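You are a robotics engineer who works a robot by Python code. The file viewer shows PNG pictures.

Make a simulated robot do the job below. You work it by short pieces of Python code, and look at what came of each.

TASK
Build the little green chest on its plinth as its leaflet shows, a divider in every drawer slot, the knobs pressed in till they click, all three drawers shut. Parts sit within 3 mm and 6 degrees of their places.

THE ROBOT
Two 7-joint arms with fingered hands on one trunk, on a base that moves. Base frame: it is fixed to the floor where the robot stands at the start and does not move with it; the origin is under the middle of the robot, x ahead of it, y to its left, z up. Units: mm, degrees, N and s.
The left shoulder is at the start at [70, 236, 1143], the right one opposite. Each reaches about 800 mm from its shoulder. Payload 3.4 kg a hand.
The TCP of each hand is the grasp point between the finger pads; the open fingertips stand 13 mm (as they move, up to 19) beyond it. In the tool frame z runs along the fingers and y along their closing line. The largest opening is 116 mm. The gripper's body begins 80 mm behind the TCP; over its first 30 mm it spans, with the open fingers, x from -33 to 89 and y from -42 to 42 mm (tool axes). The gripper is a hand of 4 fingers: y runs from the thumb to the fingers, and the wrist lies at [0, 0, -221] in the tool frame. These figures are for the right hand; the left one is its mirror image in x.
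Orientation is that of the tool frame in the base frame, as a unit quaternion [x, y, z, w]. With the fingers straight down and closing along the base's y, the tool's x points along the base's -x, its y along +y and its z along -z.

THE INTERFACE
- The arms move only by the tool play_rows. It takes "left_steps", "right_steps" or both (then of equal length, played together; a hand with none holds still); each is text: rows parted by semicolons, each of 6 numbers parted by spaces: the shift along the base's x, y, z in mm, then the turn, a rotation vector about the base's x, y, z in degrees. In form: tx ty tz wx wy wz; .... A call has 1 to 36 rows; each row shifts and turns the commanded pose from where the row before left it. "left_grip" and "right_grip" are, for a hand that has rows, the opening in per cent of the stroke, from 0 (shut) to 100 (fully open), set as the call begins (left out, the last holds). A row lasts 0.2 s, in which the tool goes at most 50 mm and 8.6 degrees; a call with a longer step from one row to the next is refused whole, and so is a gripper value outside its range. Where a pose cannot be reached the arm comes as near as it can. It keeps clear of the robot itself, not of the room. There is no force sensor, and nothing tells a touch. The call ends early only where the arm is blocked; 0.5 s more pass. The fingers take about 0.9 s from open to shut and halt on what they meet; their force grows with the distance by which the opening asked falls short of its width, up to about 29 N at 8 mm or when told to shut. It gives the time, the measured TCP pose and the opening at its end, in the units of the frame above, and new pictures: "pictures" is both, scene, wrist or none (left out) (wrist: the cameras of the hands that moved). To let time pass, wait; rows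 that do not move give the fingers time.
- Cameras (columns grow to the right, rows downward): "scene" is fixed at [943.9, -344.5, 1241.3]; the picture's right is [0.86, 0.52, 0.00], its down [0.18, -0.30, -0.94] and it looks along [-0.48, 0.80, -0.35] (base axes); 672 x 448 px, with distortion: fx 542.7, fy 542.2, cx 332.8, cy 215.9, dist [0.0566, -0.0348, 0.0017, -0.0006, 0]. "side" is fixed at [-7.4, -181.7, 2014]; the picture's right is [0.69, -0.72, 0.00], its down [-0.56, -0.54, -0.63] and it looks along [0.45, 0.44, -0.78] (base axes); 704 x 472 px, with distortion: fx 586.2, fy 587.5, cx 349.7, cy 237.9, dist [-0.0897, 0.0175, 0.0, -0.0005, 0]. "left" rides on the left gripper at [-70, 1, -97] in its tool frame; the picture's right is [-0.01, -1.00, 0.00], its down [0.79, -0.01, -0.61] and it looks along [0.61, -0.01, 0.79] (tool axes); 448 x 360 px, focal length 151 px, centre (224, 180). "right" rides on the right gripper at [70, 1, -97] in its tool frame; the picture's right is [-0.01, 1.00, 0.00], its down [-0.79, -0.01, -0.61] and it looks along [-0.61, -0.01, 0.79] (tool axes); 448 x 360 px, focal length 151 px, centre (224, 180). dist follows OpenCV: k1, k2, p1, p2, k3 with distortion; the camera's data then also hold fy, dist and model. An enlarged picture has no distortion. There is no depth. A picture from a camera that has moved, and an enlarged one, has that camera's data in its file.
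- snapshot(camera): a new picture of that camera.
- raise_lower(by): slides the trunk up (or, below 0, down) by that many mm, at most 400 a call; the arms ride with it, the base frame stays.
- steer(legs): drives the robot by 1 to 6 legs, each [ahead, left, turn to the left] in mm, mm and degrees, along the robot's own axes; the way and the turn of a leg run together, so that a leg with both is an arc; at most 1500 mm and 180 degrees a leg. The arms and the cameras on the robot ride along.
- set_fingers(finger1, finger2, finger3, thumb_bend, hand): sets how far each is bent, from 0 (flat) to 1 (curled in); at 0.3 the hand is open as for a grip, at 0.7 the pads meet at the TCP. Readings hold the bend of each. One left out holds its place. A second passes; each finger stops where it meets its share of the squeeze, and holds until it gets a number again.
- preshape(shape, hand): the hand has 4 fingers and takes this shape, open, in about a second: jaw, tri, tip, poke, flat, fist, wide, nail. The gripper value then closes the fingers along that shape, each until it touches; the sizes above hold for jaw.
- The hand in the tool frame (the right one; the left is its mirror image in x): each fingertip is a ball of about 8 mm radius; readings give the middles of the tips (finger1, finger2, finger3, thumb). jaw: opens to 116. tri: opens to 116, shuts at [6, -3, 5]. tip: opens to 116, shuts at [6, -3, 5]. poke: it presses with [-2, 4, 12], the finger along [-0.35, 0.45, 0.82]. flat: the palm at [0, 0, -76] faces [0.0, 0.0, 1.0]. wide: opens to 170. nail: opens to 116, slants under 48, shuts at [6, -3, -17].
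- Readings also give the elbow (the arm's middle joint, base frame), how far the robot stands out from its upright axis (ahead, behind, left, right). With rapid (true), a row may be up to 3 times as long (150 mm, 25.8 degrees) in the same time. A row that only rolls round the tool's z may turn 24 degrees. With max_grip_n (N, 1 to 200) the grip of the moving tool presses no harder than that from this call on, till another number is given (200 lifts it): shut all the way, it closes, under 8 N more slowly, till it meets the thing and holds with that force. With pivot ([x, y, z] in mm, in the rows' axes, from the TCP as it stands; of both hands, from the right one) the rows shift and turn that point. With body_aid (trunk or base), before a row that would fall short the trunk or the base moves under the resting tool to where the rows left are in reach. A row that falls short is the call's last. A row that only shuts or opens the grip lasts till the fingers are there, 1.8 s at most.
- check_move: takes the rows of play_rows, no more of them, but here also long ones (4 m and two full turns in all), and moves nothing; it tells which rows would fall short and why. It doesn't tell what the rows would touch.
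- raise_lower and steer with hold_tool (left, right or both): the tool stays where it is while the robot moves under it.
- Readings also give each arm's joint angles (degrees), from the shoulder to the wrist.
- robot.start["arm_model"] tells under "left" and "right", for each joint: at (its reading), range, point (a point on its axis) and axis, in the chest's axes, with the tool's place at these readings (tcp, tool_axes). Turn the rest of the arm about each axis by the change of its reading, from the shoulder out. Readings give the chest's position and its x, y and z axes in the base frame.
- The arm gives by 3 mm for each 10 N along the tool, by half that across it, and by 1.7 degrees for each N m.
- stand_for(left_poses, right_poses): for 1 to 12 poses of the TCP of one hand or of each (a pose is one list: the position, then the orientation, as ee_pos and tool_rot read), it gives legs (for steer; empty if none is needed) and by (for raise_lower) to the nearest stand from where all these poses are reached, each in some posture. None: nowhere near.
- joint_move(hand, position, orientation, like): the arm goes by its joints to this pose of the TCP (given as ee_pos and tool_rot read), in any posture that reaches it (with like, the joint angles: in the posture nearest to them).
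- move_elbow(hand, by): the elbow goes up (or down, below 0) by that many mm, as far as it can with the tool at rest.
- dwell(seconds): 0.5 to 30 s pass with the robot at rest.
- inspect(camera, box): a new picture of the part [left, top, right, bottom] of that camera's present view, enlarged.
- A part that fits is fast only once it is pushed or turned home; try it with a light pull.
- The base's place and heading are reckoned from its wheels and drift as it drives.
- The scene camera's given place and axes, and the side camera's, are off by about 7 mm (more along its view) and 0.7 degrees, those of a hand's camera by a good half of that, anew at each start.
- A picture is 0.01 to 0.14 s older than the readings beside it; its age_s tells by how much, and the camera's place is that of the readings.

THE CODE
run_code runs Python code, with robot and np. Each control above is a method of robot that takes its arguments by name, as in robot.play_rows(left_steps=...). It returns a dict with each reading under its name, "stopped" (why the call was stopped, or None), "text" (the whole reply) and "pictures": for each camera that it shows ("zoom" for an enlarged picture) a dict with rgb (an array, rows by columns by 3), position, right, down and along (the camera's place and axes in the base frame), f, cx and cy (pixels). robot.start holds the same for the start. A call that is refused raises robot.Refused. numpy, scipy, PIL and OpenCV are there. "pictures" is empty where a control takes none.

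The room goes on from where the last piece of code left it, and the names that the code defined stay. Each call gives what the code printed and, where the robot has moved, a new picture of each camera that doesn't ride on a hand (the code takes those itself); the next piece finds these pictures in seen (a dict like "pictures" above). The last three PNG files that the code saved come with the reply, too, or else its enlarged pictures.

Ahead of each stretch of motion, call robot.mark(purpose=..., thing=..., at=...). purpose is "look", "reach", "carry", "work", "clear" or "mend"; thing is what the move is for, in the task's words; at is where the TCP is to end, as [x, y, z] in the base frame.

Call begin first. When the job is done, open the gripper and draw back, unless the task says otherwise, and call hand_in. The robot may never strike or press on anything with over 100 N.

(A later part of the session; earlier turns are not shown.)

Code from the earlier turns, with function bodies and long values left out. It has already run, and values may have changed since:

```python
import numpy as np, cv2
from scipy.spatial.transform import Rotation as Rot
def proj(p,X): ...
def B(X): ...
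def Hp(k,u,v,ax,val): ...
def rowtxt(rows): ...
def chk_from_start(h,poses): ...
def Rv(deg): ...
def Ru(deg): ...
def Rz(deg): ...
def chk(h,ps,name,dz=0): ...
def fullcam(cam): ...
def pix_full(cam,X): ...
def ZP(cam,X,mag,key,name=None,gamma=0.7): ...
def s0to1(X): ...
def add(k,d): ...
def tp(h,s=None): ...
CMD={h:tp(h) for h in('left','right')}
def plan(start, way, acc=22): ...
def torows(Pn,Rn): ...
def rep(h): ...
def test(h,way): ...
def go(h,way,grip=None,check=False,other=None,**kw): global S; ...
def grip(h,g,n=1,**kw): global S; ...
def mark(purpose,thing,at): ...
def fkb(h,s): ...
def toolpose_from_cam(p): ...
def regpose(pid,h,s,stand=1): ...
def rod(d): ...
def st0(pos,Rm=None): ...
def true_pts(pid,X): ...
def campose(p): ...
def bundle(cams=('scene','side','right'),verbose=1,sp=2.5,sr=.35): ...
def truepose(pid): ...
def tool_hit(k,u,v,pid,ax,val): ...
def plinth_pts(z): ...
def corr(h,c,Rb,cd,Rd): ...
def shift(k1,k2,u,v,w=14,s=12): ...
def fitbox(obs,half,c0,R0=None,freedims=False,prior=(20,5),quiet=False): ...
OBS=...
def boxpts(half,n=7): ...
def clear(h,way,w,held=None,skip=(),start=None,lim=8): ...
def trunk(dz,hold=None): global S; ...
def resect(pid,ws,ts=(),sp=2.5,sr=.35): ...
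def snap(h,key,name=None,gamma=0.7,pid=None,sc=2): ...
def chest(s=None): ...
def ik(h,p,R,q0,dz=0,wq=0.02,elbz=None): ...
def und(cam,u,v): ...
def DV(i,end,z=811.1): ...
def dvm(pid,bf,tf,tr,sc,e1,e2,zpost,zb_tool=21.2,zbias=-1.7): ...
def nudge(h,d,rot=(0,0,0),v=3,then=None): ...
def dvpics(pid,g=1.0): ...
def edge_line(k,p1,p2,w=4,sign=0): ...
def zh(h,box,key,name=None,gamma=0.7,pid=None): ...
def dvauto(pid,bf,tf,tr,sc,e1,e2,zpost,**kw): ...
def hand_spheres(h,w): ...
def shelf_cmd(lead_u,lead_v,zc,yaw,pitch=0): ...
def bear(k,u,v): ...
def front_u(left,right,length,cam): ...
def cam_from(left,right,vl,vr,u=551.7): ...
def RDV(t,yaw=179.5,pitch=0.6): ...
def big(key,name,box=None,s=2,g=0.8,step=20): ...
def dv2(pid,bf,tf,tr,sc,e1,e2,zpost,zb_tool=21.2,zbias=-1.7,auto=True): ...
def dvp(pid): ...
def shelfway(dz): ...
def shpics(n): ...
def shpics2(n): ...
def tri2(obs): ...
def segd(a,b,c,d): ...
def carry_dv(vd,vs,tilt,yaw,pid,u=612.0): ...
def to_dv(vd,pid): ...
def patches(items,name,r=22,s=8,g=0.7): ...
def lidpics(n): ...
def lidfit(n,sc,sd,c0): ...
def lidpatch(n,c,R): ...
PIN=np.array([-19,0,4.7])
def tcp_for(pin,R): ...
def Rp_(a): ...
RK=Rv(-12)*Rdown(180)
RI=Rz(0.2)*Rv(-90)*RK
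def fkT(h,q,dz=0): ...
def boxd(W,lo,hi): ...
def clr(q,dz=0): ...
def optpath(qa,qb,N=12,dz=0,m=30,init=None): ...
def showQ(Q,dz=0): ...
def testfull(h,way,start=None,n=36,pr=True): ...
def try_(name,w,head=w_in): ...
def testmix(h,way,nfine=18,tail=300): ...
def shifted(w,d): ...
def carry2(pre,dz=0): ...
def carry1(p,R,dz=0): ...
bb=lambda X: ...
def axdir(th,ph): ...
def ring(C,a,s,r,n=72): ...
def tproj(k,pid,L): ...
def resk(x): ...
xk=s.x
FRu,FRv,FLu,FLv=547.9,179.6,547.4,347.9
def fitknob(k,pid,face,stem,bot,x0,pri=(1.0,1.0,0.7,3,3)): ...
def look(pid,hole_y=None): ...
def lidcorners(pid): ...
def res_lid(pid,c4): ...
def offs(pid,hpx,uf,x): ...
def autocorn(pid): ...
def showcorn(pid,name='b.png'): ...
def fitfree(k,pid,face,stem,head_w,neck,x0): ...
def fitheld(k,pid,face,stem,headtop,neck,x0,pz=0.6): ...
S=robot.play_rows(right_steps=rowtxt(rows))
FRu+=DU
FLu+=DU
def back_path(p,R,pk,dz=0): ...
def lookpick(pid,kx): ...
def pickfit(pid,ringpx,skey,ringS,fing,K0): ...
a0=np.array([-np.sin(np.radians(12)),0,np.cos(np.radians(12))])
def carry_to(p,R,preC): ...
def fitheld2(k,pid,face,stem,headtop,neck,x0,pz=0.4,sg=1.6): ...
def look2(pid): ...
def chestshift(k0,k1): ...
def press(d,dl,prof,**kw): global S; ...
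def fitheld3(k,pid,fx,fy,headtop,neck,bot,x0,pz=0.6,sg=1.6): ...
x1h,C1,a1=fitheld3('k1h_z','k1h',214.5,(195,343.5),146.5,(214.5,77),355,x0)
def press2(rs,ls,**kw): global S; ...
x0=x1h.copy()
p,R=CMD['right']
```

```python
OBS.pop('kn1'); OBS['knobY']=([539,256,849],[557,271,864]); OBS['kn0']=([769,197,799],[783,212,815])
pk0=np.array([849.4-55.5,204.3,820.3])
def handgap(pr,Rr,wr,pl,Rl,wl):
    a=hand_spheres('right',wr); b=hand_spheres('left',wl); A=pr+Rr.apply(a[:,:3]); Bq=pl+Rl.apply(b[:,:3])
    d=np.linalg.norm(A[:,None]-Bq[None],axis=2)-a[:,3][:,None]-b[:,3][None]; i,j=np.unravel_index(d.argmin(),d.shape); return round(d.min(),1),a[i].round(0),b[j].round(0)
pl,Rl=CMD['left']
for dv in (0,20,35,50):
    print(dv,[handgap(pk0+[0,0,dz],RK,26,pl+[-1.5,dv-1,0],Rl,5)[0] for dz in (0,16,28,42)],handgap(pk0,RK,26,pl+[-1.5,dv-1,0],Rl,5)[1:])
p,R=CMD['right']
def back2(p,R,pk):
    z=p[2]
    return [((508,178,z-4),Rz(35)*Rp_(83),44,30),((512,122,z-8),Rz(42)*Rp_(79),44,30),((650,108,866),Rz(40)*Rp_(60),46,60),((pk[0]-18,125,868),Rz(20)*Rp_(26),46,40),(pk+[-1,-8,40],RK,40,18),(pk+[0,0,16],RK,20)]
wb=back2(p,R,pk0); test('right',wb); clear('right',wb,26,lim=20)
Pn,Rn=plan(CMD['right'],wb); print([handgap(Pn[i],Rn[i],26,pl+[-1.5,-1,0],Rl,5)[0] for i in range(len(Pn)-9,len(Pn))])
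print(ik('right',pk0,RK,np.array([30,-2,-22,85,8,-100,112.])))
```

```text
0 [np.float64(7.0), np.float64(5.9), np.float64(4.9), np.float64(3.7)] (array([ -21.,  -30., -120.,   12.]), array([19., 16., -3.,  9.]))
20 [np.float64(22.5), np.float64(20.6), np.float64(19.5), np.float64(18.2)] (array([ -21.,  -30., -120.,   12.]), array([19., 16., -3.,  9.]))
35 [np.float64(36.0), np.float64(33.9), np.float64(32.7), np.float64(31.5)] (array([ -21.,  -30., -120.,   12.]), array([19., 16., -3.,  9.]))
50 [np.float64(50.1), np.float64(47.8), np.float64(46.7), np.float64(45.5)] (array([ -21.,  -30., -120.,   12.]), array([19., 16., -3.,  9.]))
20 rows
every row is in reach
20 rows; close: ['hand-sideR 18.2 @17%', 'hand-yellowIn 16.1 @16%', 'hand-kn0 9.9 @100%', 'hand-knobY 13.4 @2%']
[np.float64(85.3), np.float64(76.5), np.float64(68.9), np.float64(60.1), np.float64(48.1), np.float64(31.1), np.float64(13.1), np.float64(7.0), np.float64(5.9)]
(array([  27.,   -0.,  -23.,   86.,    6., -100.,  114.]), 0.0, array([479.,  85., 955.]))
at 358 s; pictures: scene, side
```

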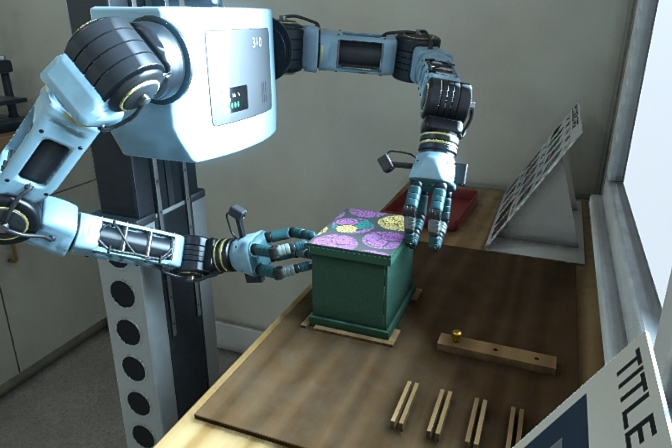

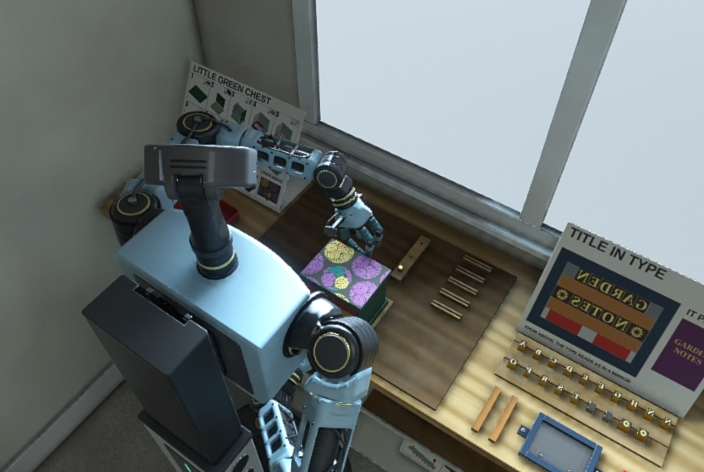

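```python
mark('reach','knob',pk0)
ok=go('right',wb,other=([(pl+[2,0,0],Rl,3,1),(pl+[2,25,0],Rl,8)],None),check=True)
ZP('scene',bb([776,204,805.]),6.0,'s13e')
lookpick('k0a',776); big('k0a_h','c.png',(150,105,270,235),7,0.6,10)
```

```text
right t 362.6 tcp [795.61 204.51 834.8 ] err [ 1.71  0.21 -1.5 ] rot err [0.13 0.01 0.4 ] w 25.1 q [29.7, 5.0, -28.0, 88.8, 12.9, -101.8, 118.5] elb [490.  64. 964.] chest z 1187.2 
left t 362.6 tcp [711.41 287.51 926.3 ] err [-0.39 -2.49 -0.2 ] rot err [ 0.02  0.1  -0.07] w 3.3 q [86.0, 31.3, -96.4, 101.0, 96.0, -56.3, -23.9] elb [ 577.  664. 1168.] chest z 1187.2 
[[19.0, 20.4, 5.2], [-19.1, 20.3, 5.3], [-19.4, -20.0, 5.3], [18.6, -21.5, 4.5]]
[[815.42 184.26 833.61]
 [778.17 184.11 825.6 ]
 [777.59 224.41 825.63]
 [814.59 226.15 834.31]]
[[376.5 -26. ]
 [350.1 214.7]
 [ 77.  215.8]
 [ 31.8 -20.4]] [[494.5 259. ]
 [330.  256.6]
 [357.8 173.1]
 [515.6 167.9]]
at 363 s; pictures: scene, side, a.png, b.png, c.png
```

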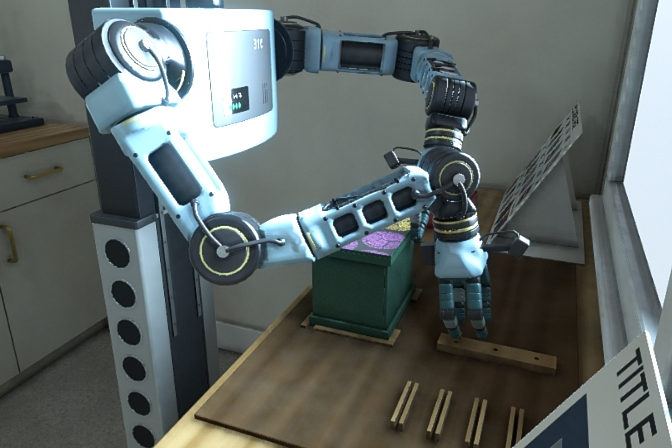

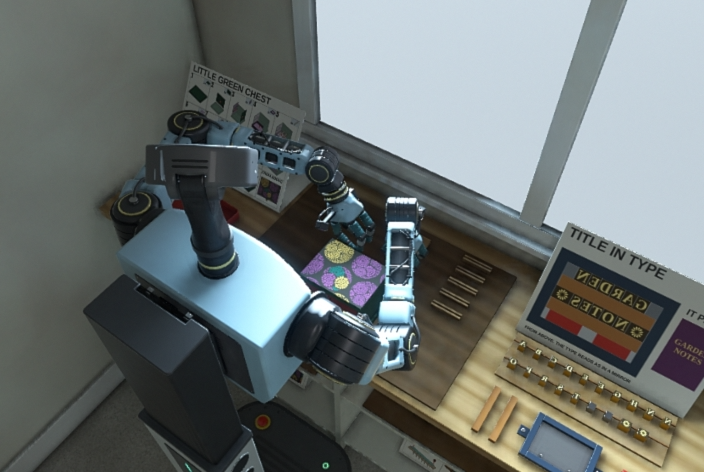

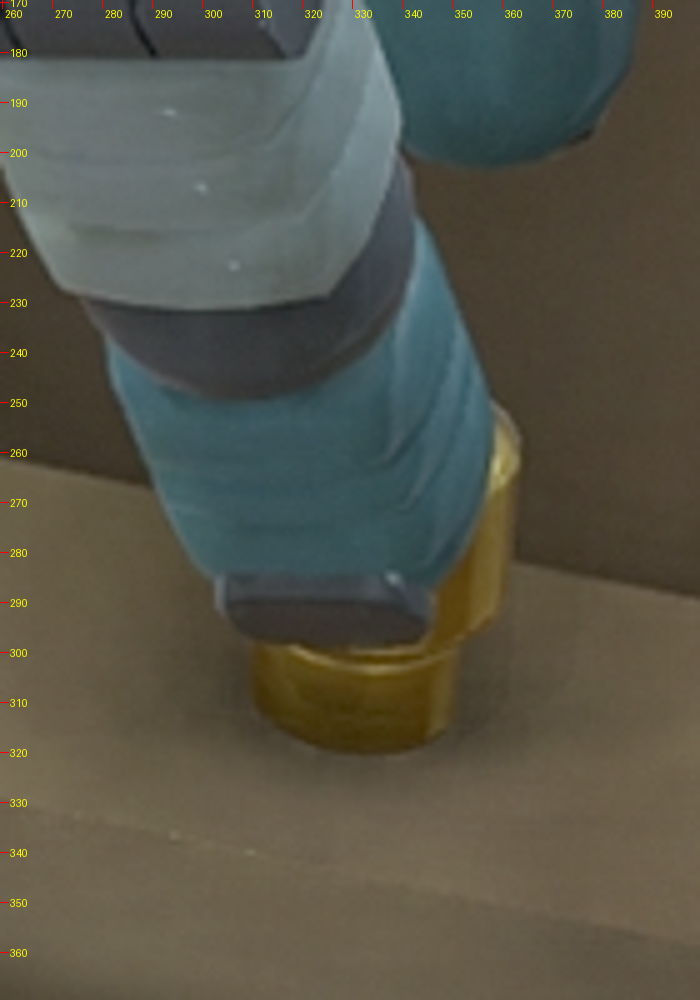

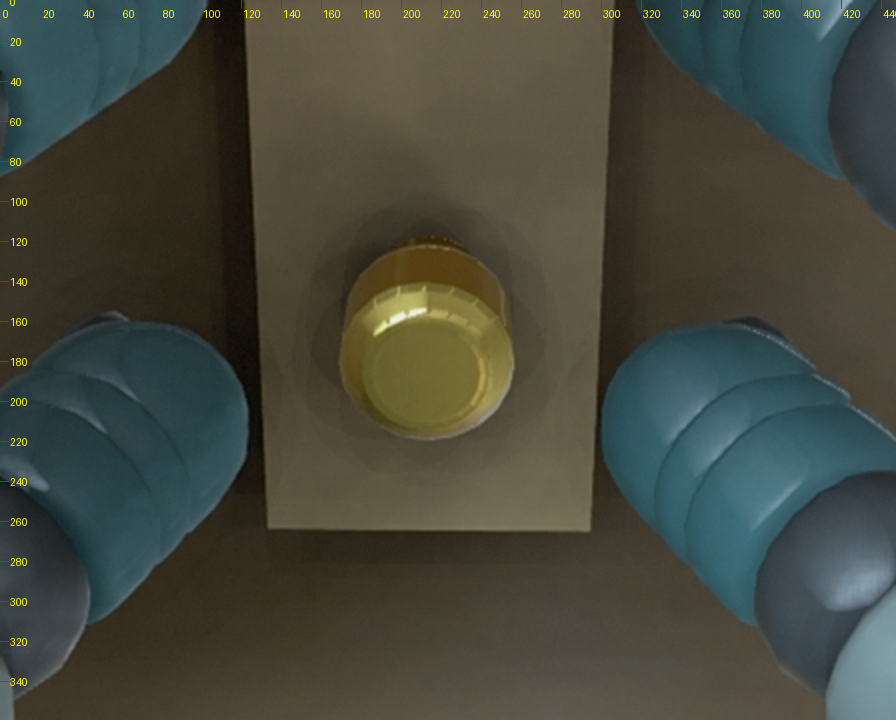

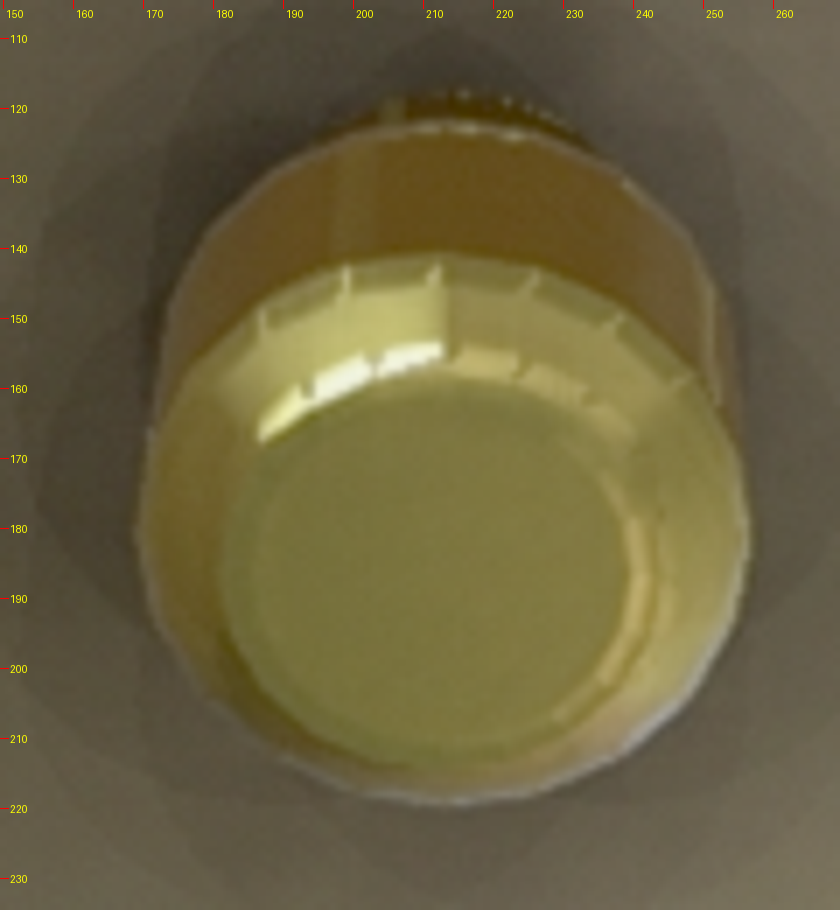

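```python
big('s13d','a.png',(70,120,160,225),8,0.6,10)
d0=pickfit('k0a',[168.5,256.7,140.5,219.7],'s13d',(113,149.7),(323,256),np.array([775.9,204.9,815.0]))
print(ik('right',CMD['right'][0]+[0,0,-15],RK,np.array(S['right_joint angles'])))
```

```text
K [776.19 204.69 815.15] e [-1.65  0.07 -0.68] [ 0.3 -0.3 -0.   0.1  0.2  0.2 -0.1 -0.4 -1.1  0.  -0.5  0.1 -0.2  0.2]
pin [776.37 204.48 825.48] K-pin [ -0.18   0.21 -10.33] true-CMD [ 0.05  0.28 -2.18]
(array([  29.,    5.,  -29.,   87.,   12., -100.,  119.]), 0.0, array([490.,  62., 959.]))
at 363 s; pictures: a.png
```

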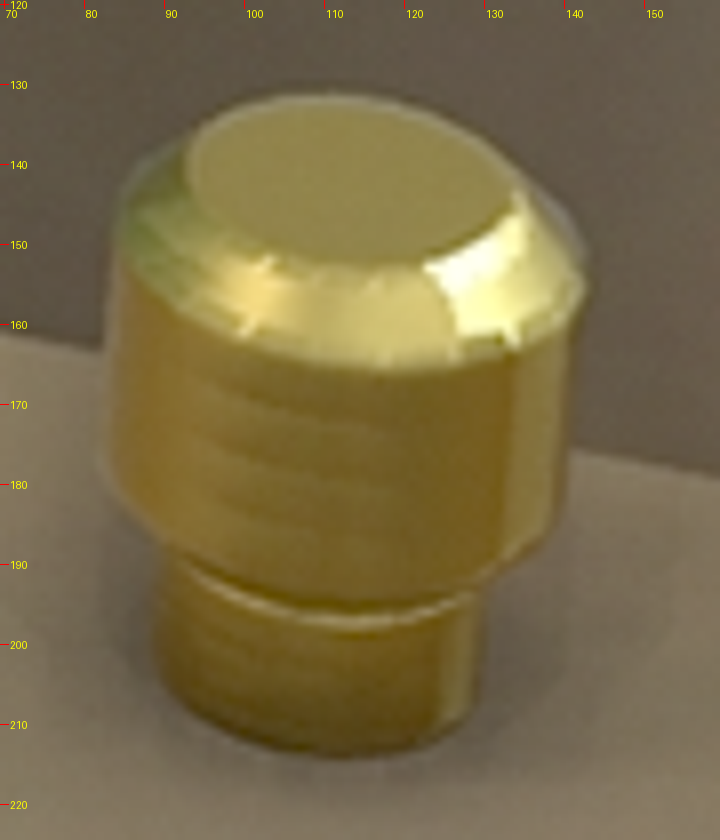

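```python
p,R=CMD['right']; d=np.array([-0.4,-0.1,-14.2])
go('right',[(p+d,R,8)])
lookpick('k0b',776); big('k0b_h','c.png',(160,150,270,280),7,0.6,10)
```

```text
right t 363.5 tcp [792.63 205.51 822.5 ] err [-0.87  1.31  0.4 ] rot err [0.12 0.01 0.52] w 25.1 q [28.4, 5.2, -28.2, 88.1, 12.4, -99.8, 118.4] elb [486.  62. 958.] chest z 1187.2 
[[19.0, 20.4, 5.2], [-19.1, 20.3, 5.3], [-19.4, -20.0, 5.3], [18.6, -21.5, 4.5]]
[[812.48 185.29 821.32]
 [775.23 185.07 813.3 ]
 [774.57 225.37 813.33]
 [811.56 227.18 822.01]]
[[376.5 -26. ]
 [350.1 214.7]
 [ 77.  215.8]
 [ 31.8 -20.4]] [[477.6 299.7]
 [314.7 296.6]
 [342.5 212. ]
 [498.9 207.4]]
at 363 s; pictures: scene, side, a.png, b.png, c.png
```

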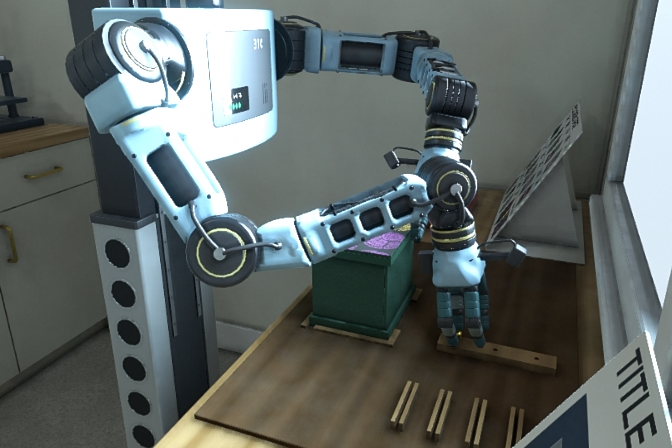

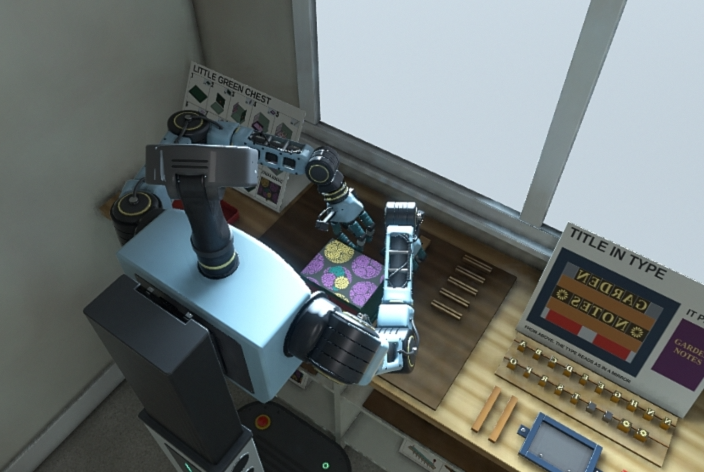

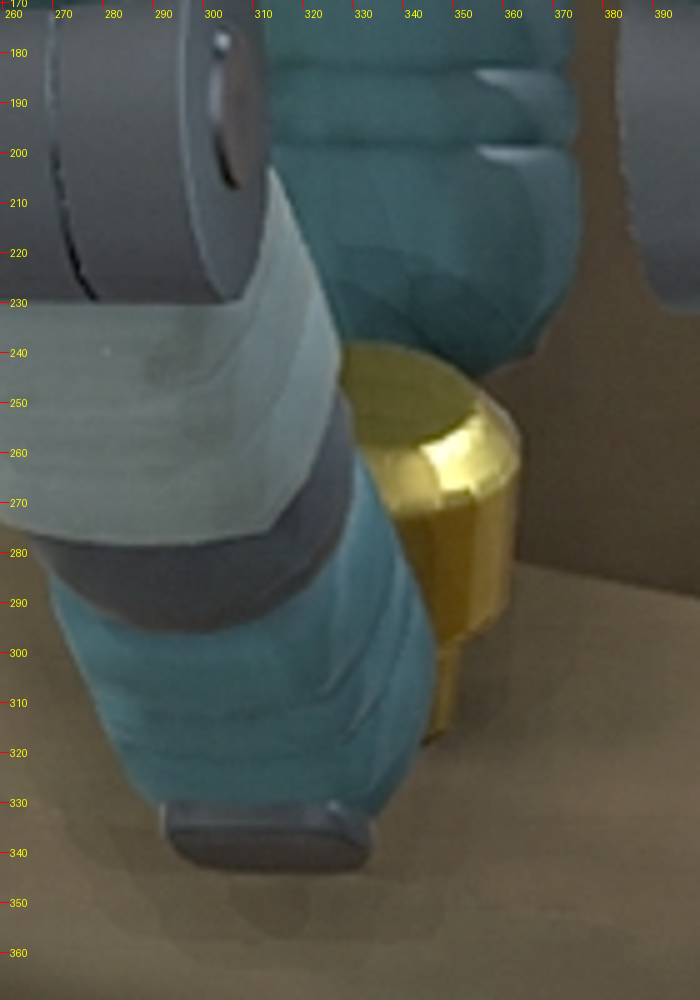

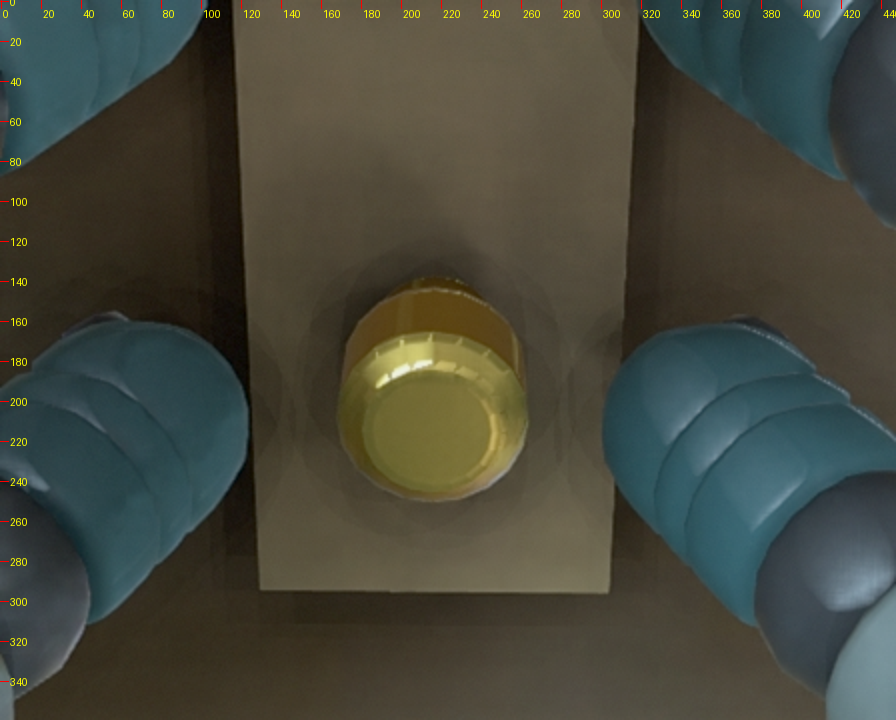

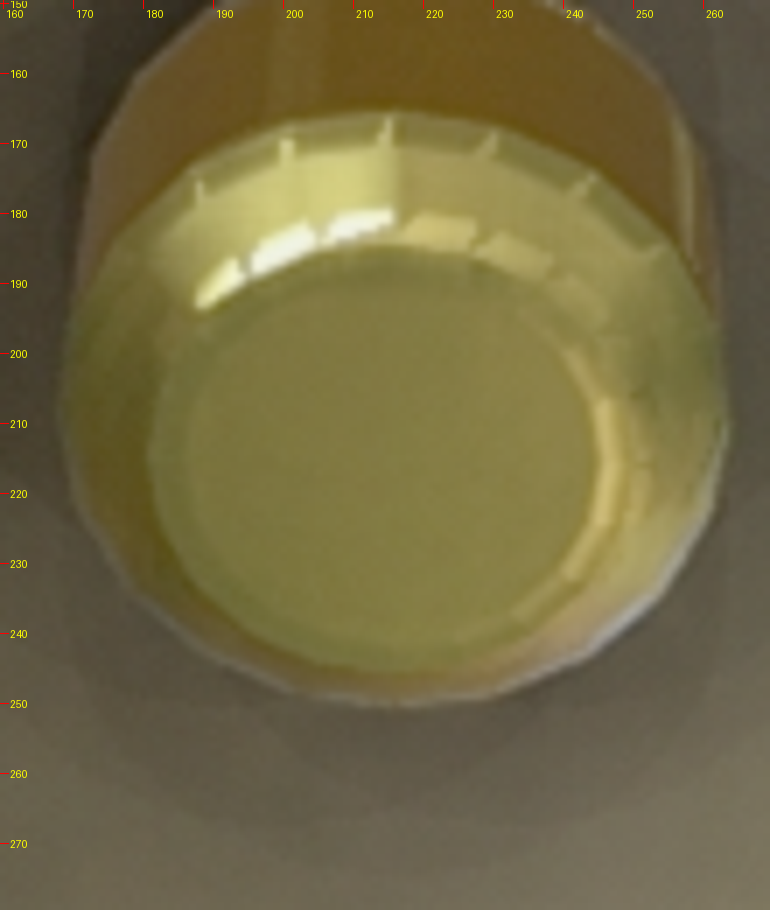

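```python
d0=pickfit('k0b',[167.5,262.5,165,250.5],'s13d',(113.3,149.7),(311.5,302),np.array([776.1,204.8,815.1]))
p,R=CMD['right']; d=np.array([d0[0]+0.3,0,d0[2]-3.8]); print(d)
go('right',[(p+d,R,2)])
lookpick('k0c',776); big('k0c_h','c.png',(160,160,270,290),7,0.6,10)
```

```text
K [776.17 204.58 815.17] e [-0.44 -0.37 -1.34] [-1.   0.9 -0.   0.  -0.2  0.3  0.4 -1.1 -0.3 -0.2 -0.9  0.  -0.2  0.1]
pin [774.61 205.   812.52] K-pin [ 1.56 -0.41  2.65] true-CMD [-1.31  0.94 -0.94]
[ 1.86  0.   -1.15]
right t 364.2 tcp [794.9  203.31 820.6 ] err [-0.46 -0.89 -0.35] rot err [0.12 0.01 0.52] w 25.1 q [28.6, 5.1, -28.2, 87.4, 12.4, -99.4, 118.2] elb [486.  66. 959.] chest z 1187.2 
[[19.0, 20.4, 5.2], [-19.1, 20.3, 5.3], [-19.4, -20.0, 5.3], [18.6, -21.5, 4.5]]
[[814.75 183.09 819.42]
 [777.51 182.87 811.4 ]
 [776.85 223.17 811.43]
 [813.84 224.99 820.11]]
[[376.5 -26. ]
 [350.1 214.7]
 [ 77.  215.8]
 [ 31.8 -20.4]] [[485.5 313.7]
 [322.  310.3]
 [349.6 224.9]
 [506.5 220.5]]
at 364 s; pictures: scene, side, a.png, b.png, c.png
```

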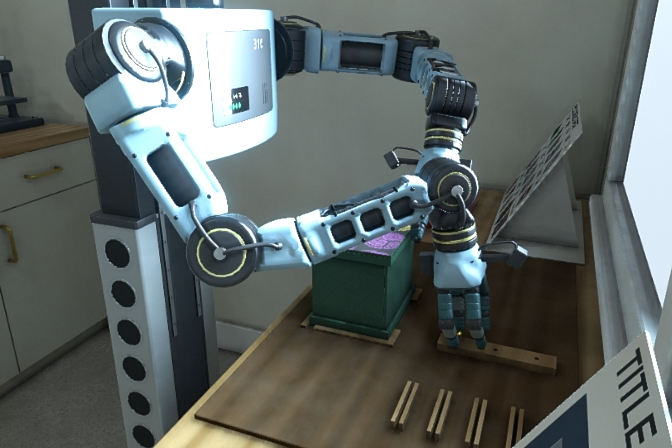

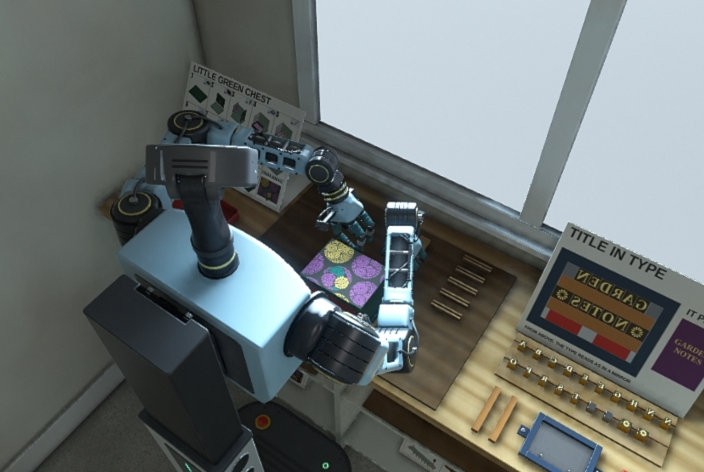

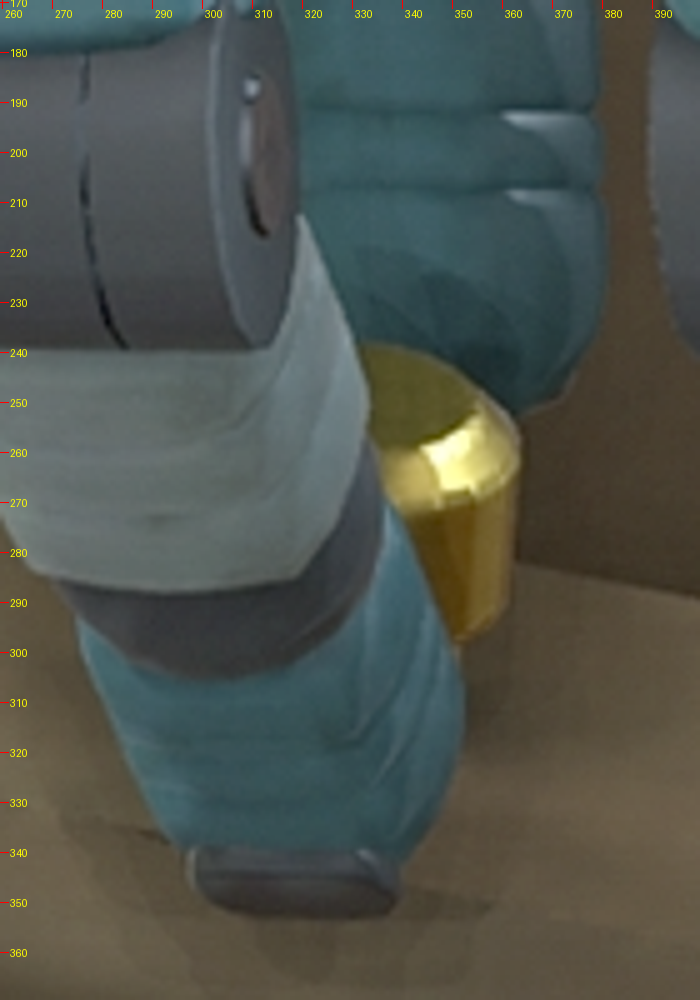

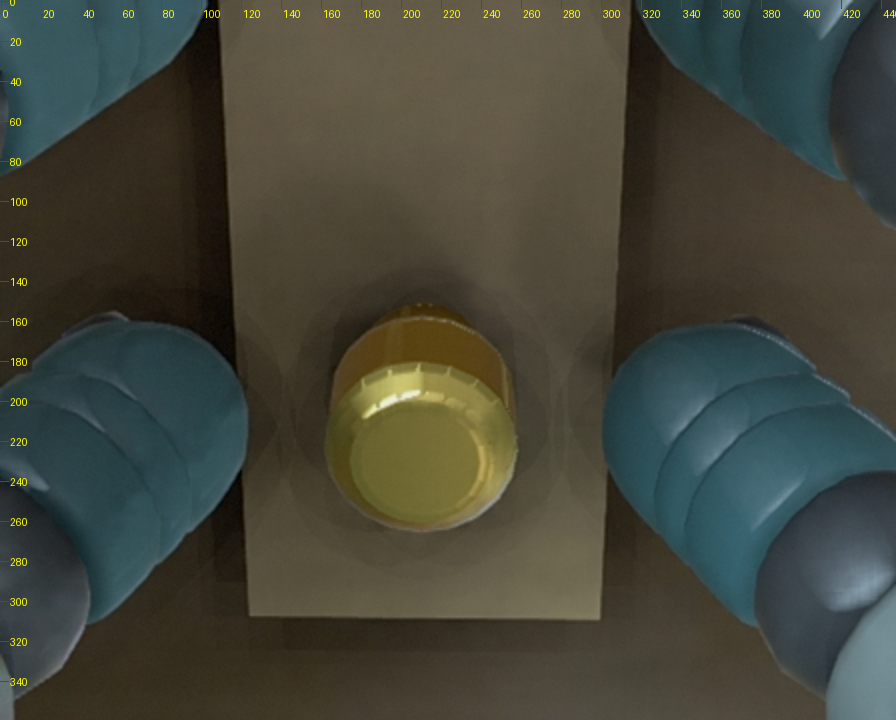

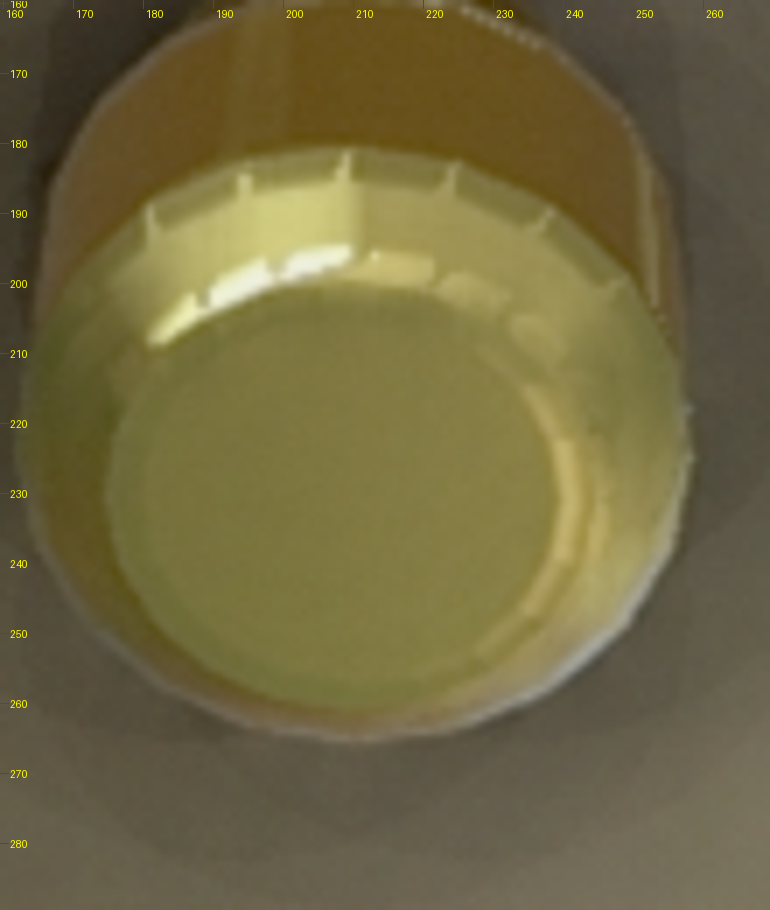

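```python
d0=pickfit('k0c',[161.7,257.3,180.2,265.5],'s13d',(113.3,149.7),(317,311),np.array([776.1,204.8,815.1]))
grip('right',0,2,max_grip_n=5)
lookpick('k0d',776)
p,R=CMD['right']
top0=np.array([-19,0.3,4.6])-(d0[2]-0.1)*a0; x0k=np.r_[top0,12,0]; TIP=top0+a0*xk[6]
preC=np.array([546.3,263.4,895.75])-RI.apply(TIP)-[-2.4,1.0,0.9]; print(preC)
w=carry_to(p,R,preC); kb=(p+R.apply(PIN)+[0,0,-8.5],Rot.identity(),[7,7,12.3])
clear('right',w,10,held=kb,lim=15,skip=('kn0','knobs')); test('right',w)
Pn,Rn=plan(CMD['right'],w); pl,Rl=CMD['left']; print([handgap(Pn[i],Rn[i],10,pl+[-1.5,-1,0],Rl,5)[0] for i in range(10)])
```

```text
K [776.21 204.26 815.35] e [-1.07  0.75 -0.94] [-1.   0.9 -0.1  0.1 -0.2  0.4  0.5 -1.  -0.7  0.5 -0.6  0.1 -0.5  0.2]
pin [776.25 203.92 811.02] K-pin [-0.04  0.35  4.33] true-CMD [-1.53 -0.14 -1.29]
right t 365.7 tcp [794.92 203.41 820.5 ] err [-0.44 -0.79 -0.45] rot err [0.12 0.01 0.52] w 2.9 q [28.6, 5.1, -28.2, 87.4, 12.4, -99.4, 118.2] elb [486.  66. 959.] chest z 1187.2 
tips [[19.6, 5.6, 4.1], [-18.9, 12.9, 5.4], [-19.8, -13.2, 4.7], [18.5, -5.4, 4.2]] bend [0.71, 0.67, 0.67, 0.71]
[[19.6, 5.6, 4.1], [-18.9, 12.9, 5.4], [-19.8, -13.2, 4.7], [18.5, -5.4, 4.2]]
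[[814.99 197.99 820.55]
 [777.67 190.37 811.26]
 [776.41 216.46 811.82]
 [813.84 208.98 820.25]]
[[255.  -26.7]
 [299.9 213.2]
 [122.7 220.6]
 [164.1 -18.6]] [[496.  276.8]
 [328.5 294.6]
 [343.  236.7]
 [497.4 253.3]]
[519.9  262.6  912.48]
24 rows; close: ['hand-yellowIn 12.4 @100%', 'hand-lidOn 12.8 @26%', 'held-mat 5.1 @0%', 'held-table 11.6 @0%', 'held-sideR 14.3 @70%', 'held-runR2 14.9 @72%', 'held-yellowIn 0.2 @100%', 'held-lidOn 11.1 @100%']
24 rows
right hand would fall short: row 17, 18, 19, 20, 21, 22, 23, 24 (row 17: the arm would meet the robot's body; short by 28.0 mm and 5.0 degrees; another posture of the arm reaches the last pose; with body_aid the robot looks for a place from which the rows are in reach)
[np.float64(26.7), np.float64(26.5), np.float64(24.2), np.float64(28.9), np.float64(45.9), np.float64(61.6), np.float64(76.0), np.float64(86.2), np.float64(98.5), np.float64(110.9)]
at 366 s; pictures: scene, side, a.png, b.png
```

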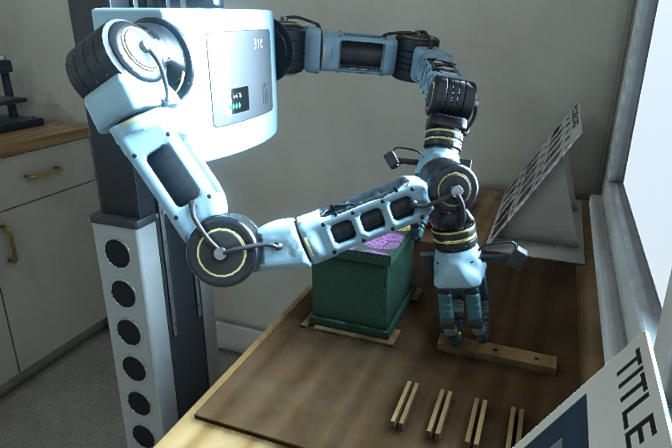

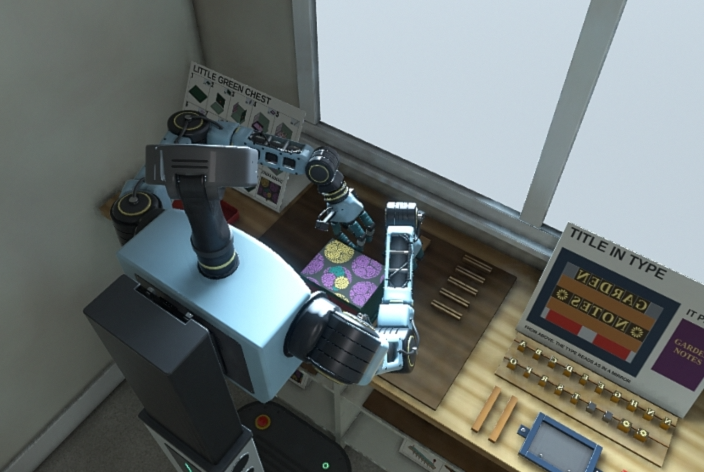

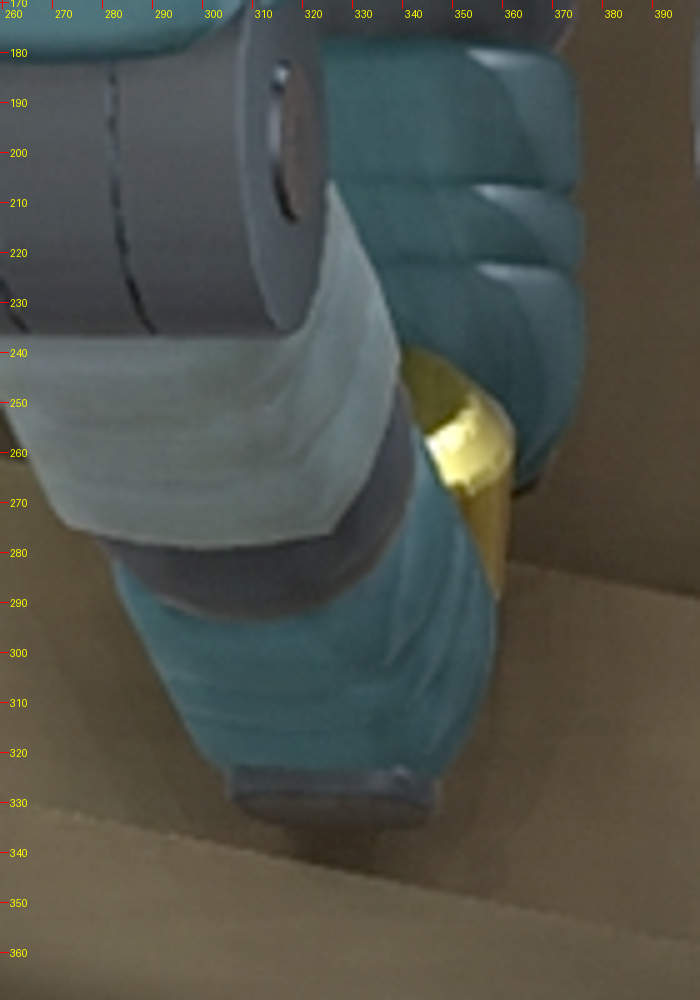

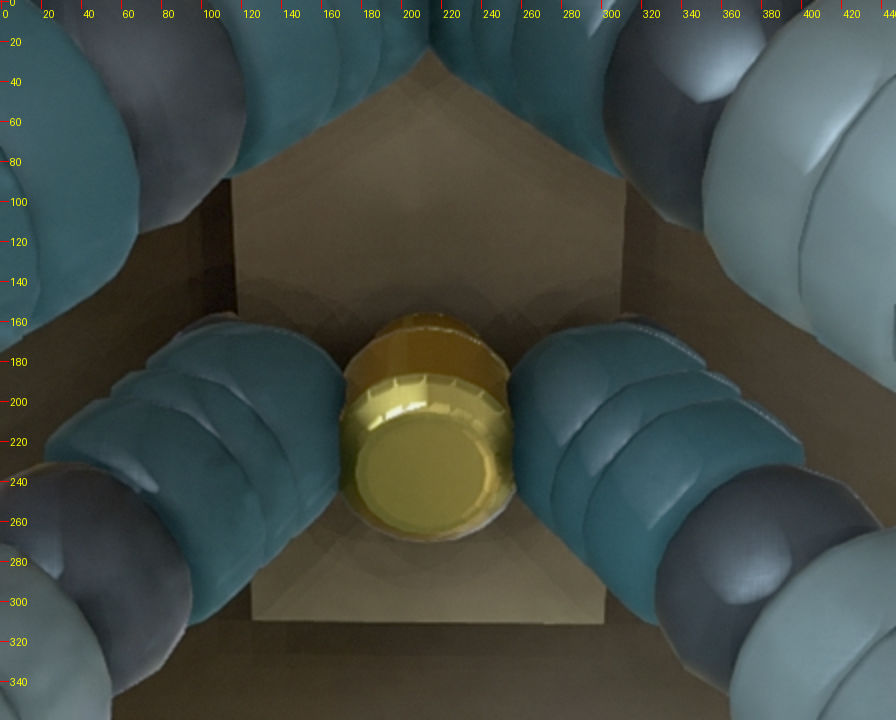

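```python
z=preC[2]; good=[]
for (y1,a1_,y2,a2,y3,a3,z2,z3,z4) in [(25,40,40,62,42,79,862,862,875),(25,45,35,66,40,82,862,868,885),(20,45,35,68,38,85,870,880,895),(20,40,30,65,35,82,862,865,885),(30,45,42,68,45,86,870,880,895),(15,45,30,70,35,86,875,890,900)]:
    w=[(p+[0,0,12],R,8,2),(p+[0,0,28],R,20,10),((780,118,866),Rz(y1)*Rp_(a1_),44,60),((650,104,z2),Rz(y2)*Rp_(a2),44,60),((511,122,z3),Rz(y3)*Rp_(a3),40,30),((508,178,z4),Rz(y3*.83)*Rp_((a3*2+90)/3),40,25),((509,250,z-4),Rz(12)*Rp_(88),40,25),(preC,RI,20)]
    print((y1,a1_,y2,a2,y3,a3,z2,z3,z4)); ok=test('right',w); clear('right',w,10,held=kb,lim=15,skip=('kn0','knobs'))
    if ok: good.append(w)
```

```text
(25, 40, 40, 62, 42, 79, 862, 862, 875)
25 rows
every row is in reach
25 rows; close: ['hand-yellowIn 12.4 @100%', 'held-mat 5.1 @0%', 'held-table 11.6 @0%', 'held-yellowIn 0.2 @100%', 'held-lidOn 11.1 @100%', 'held-knobY 13.9 @82%']
(25, 45, 35, 66, 40, 82, 862, 868, 885)
24 rows
every row is in reach
24 rows; close: ['hand-yellowIn 12.4 @100%', 'hand-lidOn 14.5 @26%', 'held-mat 5.1 @0%', 'held-table 11.6 @0%', 'held-yellowIn 0.2 @100%', 'held-lidOn 11.1 @100%']
(20, 45, 35, 68, 38, 85, 870, 880, 895)
24 rows
every row is in reach
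24 rows; close: ['hand-yellowIn 12.4 @100%', 'hand-lidOn 11.5 @26%', 'held-mat 5.1 @0%', 'held-table 11.6 @0%', 'held-sideR 14.8 @73%', 'held-yellowIn 0.2 @100%', 'held-lidOn 11.1 @100%']
(20, 40, 30, 65, 35, 82, 862, 865, 885)
23 rows
every row is in reach
23 rows; close: ['hand-yellowIn 12.4 @100%', 'held-mat 5.1 @0%', 'held-table 11.6 @0%', 'held-sideR 14.9 @73%', 'held-runR2 14.9 @74%', 'held-yellowIn 0.2 @100%', 'held-lidOn 11.1 @100%']
(30, 45, 42, 68, 45, 86, 870, 880, 895)
26 rows
every row is in reach
26 rows; close: ['hand-yellowIn 12.4 @100%', 'held-mat 5.1 @0%', 'held-table 11.6 @0%', 'held-yellowIn 0.2 @100%', 'held-lidOn 11.1 @100%']
(15, 45, 30, 70, 35, 86, 875, 890, 900)
24 rows
right hand would fall short: row 23 (row 23: the arm would meet the robot's body; short by 5.0 mm and 3.0 degrees; another posture of the arm reaches the last pose; with body_aid the robot looks for a place from which the rows are in reach)
24 rows; close: ['hand-yellowIn 12.4 @100%', 'hand-lidOn 8.3 @27%', 'held-mat 5.1 @0%', 'held-table 11.6 @0%', 'held-sideR 14.4 @73%', 'held-runR2 15.0 @74%', 'held-yellowIn 0.2 @100%', 'held-lidOn 11.1 @100%']
at 366 s; pictures: scene, side
```

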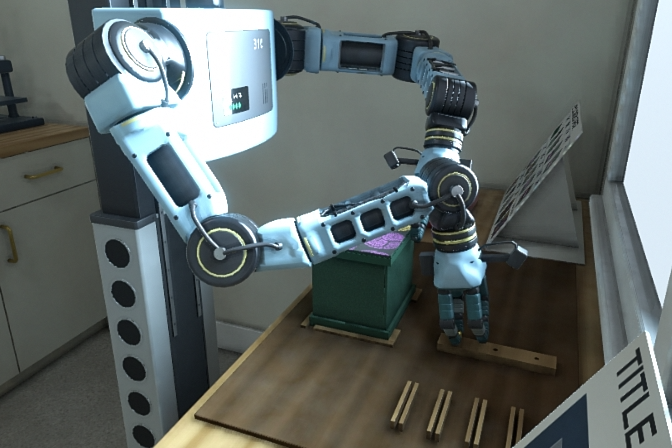

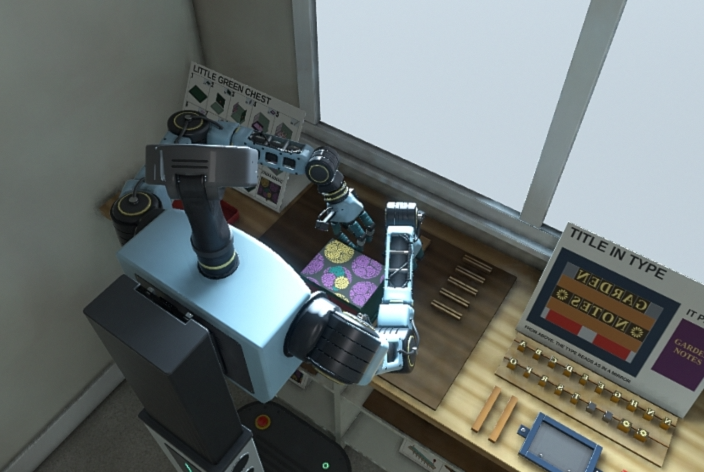

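```python
def foreclear(way):
    Pn,Rn=plan(CMD['right'],way); q=np.array(S['right_joint angles']); out=[]
    for i in range(0,min(len(Pn),15)):
        q=ik('right',Pn[i],Rn[i],q,wq=0.05)[0]; _,_,pts=fkT('right',q)
        W=np.array([pts[3]+(pts[5]-pts[3])*t for t in np.linspace(0,1,9)]); out.append(int(boxd(W,*OBS['lidOn']).min()))
    return out
cands=[]
for (x1_,v1,y1,a1_) in [(780,118,25,45),(795,115,25,32),(800,112,28,36)]:
    w=[(p+[0,0,12],R,8,2),(p+[0,0,28],R,20,10),((x1_,v1,866),Rz(y1)*Rp_(a1_),44,50),((650,102,862),Rz(37)*Rp_(66),44,60),((511,122,868),Rz(41)*Rp_(82),40,30),((508,178,885),Rz(34)*Rp_(85),40,25),((509,250,z-4),Rz(12)*Rp_(88),40,25),(preC,RI,20)]
    ok=test('right',w); clear('right',w,10,held=kb,lim=25,skip=('kn0','knobs','mat','table','yellowIn')); print(foreclear(w)); cands.append((ok,w))
```

```text
25 rows
every row is in reach
25 rows; close: ['hand-back 24.8 @26%', 'hand-sideR 22.3 @74%', 'hand-runR2 22.3 @74%', 'hand-lidOn 14.5 @26%', 'hand-knobY 24.6 @98%', 'held-purple 24.4 @71%', 'held-sideR 15.7 @72%', 'held-runR2 15.4 @73%', 'held-lidOn 11.1 @100%', 'held-knobY 15.8 @82%']
[83, 89, 89, 100, 103, 111, 119, 123, 128, 142, 155, 170, 191, 217, 237]
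25 rows
every row is in reach
25 rows; close: ['hand-sideR 22.3 @74%', 'hand-runR2 22.3 @74%', 'hand-lidOn 17.7 @100%', 'hand-knobY 24.6 @98%', 'held-purple 24.4 @71%', 'held-sideR 15.7 @72%', 'held-runR2 15.4 @73%', 'held-lidOn 11.1 @100%', 'held-knobY 15.8 @82%']
[83, 89, 89, 98, 108, 119, 130, 145, 154, 166, 170, 183, 195, 218, 237]
25 rows
every row is in reach
25 rows; close: ['hand-sideR 22.3 @74%', 'hand-runR2 22.3 @74%', 'hand-lidOn 17.7 @100%', 'hand-knobY 24.6 @98%', 'held-purple 24.5 @71%', 'held-sideR 15.7 @72%', 'held-runR2 15.4 @73%', 'held-lidOn 11.1 @100%', 'held-knobY 15.8 @82%']
[83, 89, 89, 98, 108, 119, 128, 145, 153, 167, 176, 183, 198, 216, 236]
at 366 s; pictures: scene, side
```

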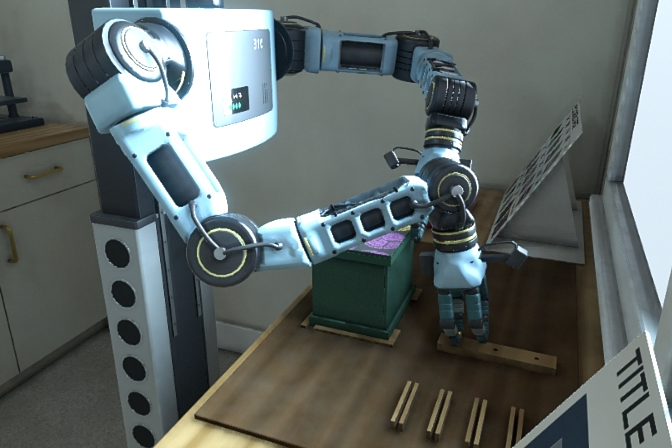

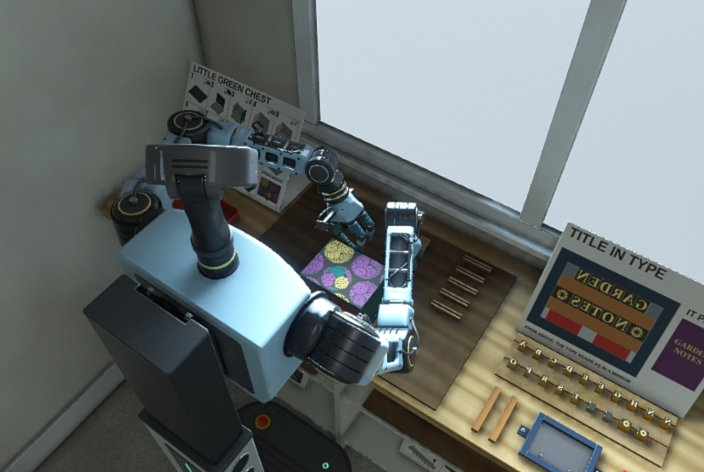

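```python
w=cands[2][1]; pl,Rl=CMD['left']
mark('carry','knob',preC+[18,0,0])
ok=go('right',w,other=([(pl+[0,-1.5,0],Rl,0.35,0.1),(pl+[0,-21,0],Rl,4)],None),check=True)
def lidcorners(pid):
    for nm,v_,u_ in (('L',FLv,FLu),('R',FRv,FRu)):
        cfull=proj(pid+'_w',bb([u_,v_,921]))/2+[112,30]
        x0=int(np.clip(cfull[0]-37,0,448-75)); y0=int(np.clip(cfull[1]-30,0,300))
        zh('right',[x0,y0,x0+75,y0+60],pid+'_'+nm,None,0.7,pid)
look2('k0e')
```

```text
right t 371.4 tcp [517.8  262.98 913.8 ] err [-2.1   0.38  1.32] rot err [-0.16  0.19 -0.05] w 3.2 q [-47.3, 13.3, -48.3, 111.5, 36.2, 61.1, 29.3] elb [149.  31. 990.] chest z 1187.2 
left t 371.4 tcp [710.19 267.04 926.7 ] err [-1.61 -1.96  0.2 ] rot err [ 0.02  0.1  -0.07] w 3.3 q [85.6, 27.1, -96.1, 97.9, 95.4, -56.2, -22.6] elb [ 588.  646. 1163.] chest z 1187.2 
[[19.6, 5.6, 4.1], [-19.2, 12.3, 4.1], [-19.8, -11.3, 5.3], [18.5, -5.4, 4.2]]
at 371 s; pictures: scene, side, b.png, a.png, c.png
```

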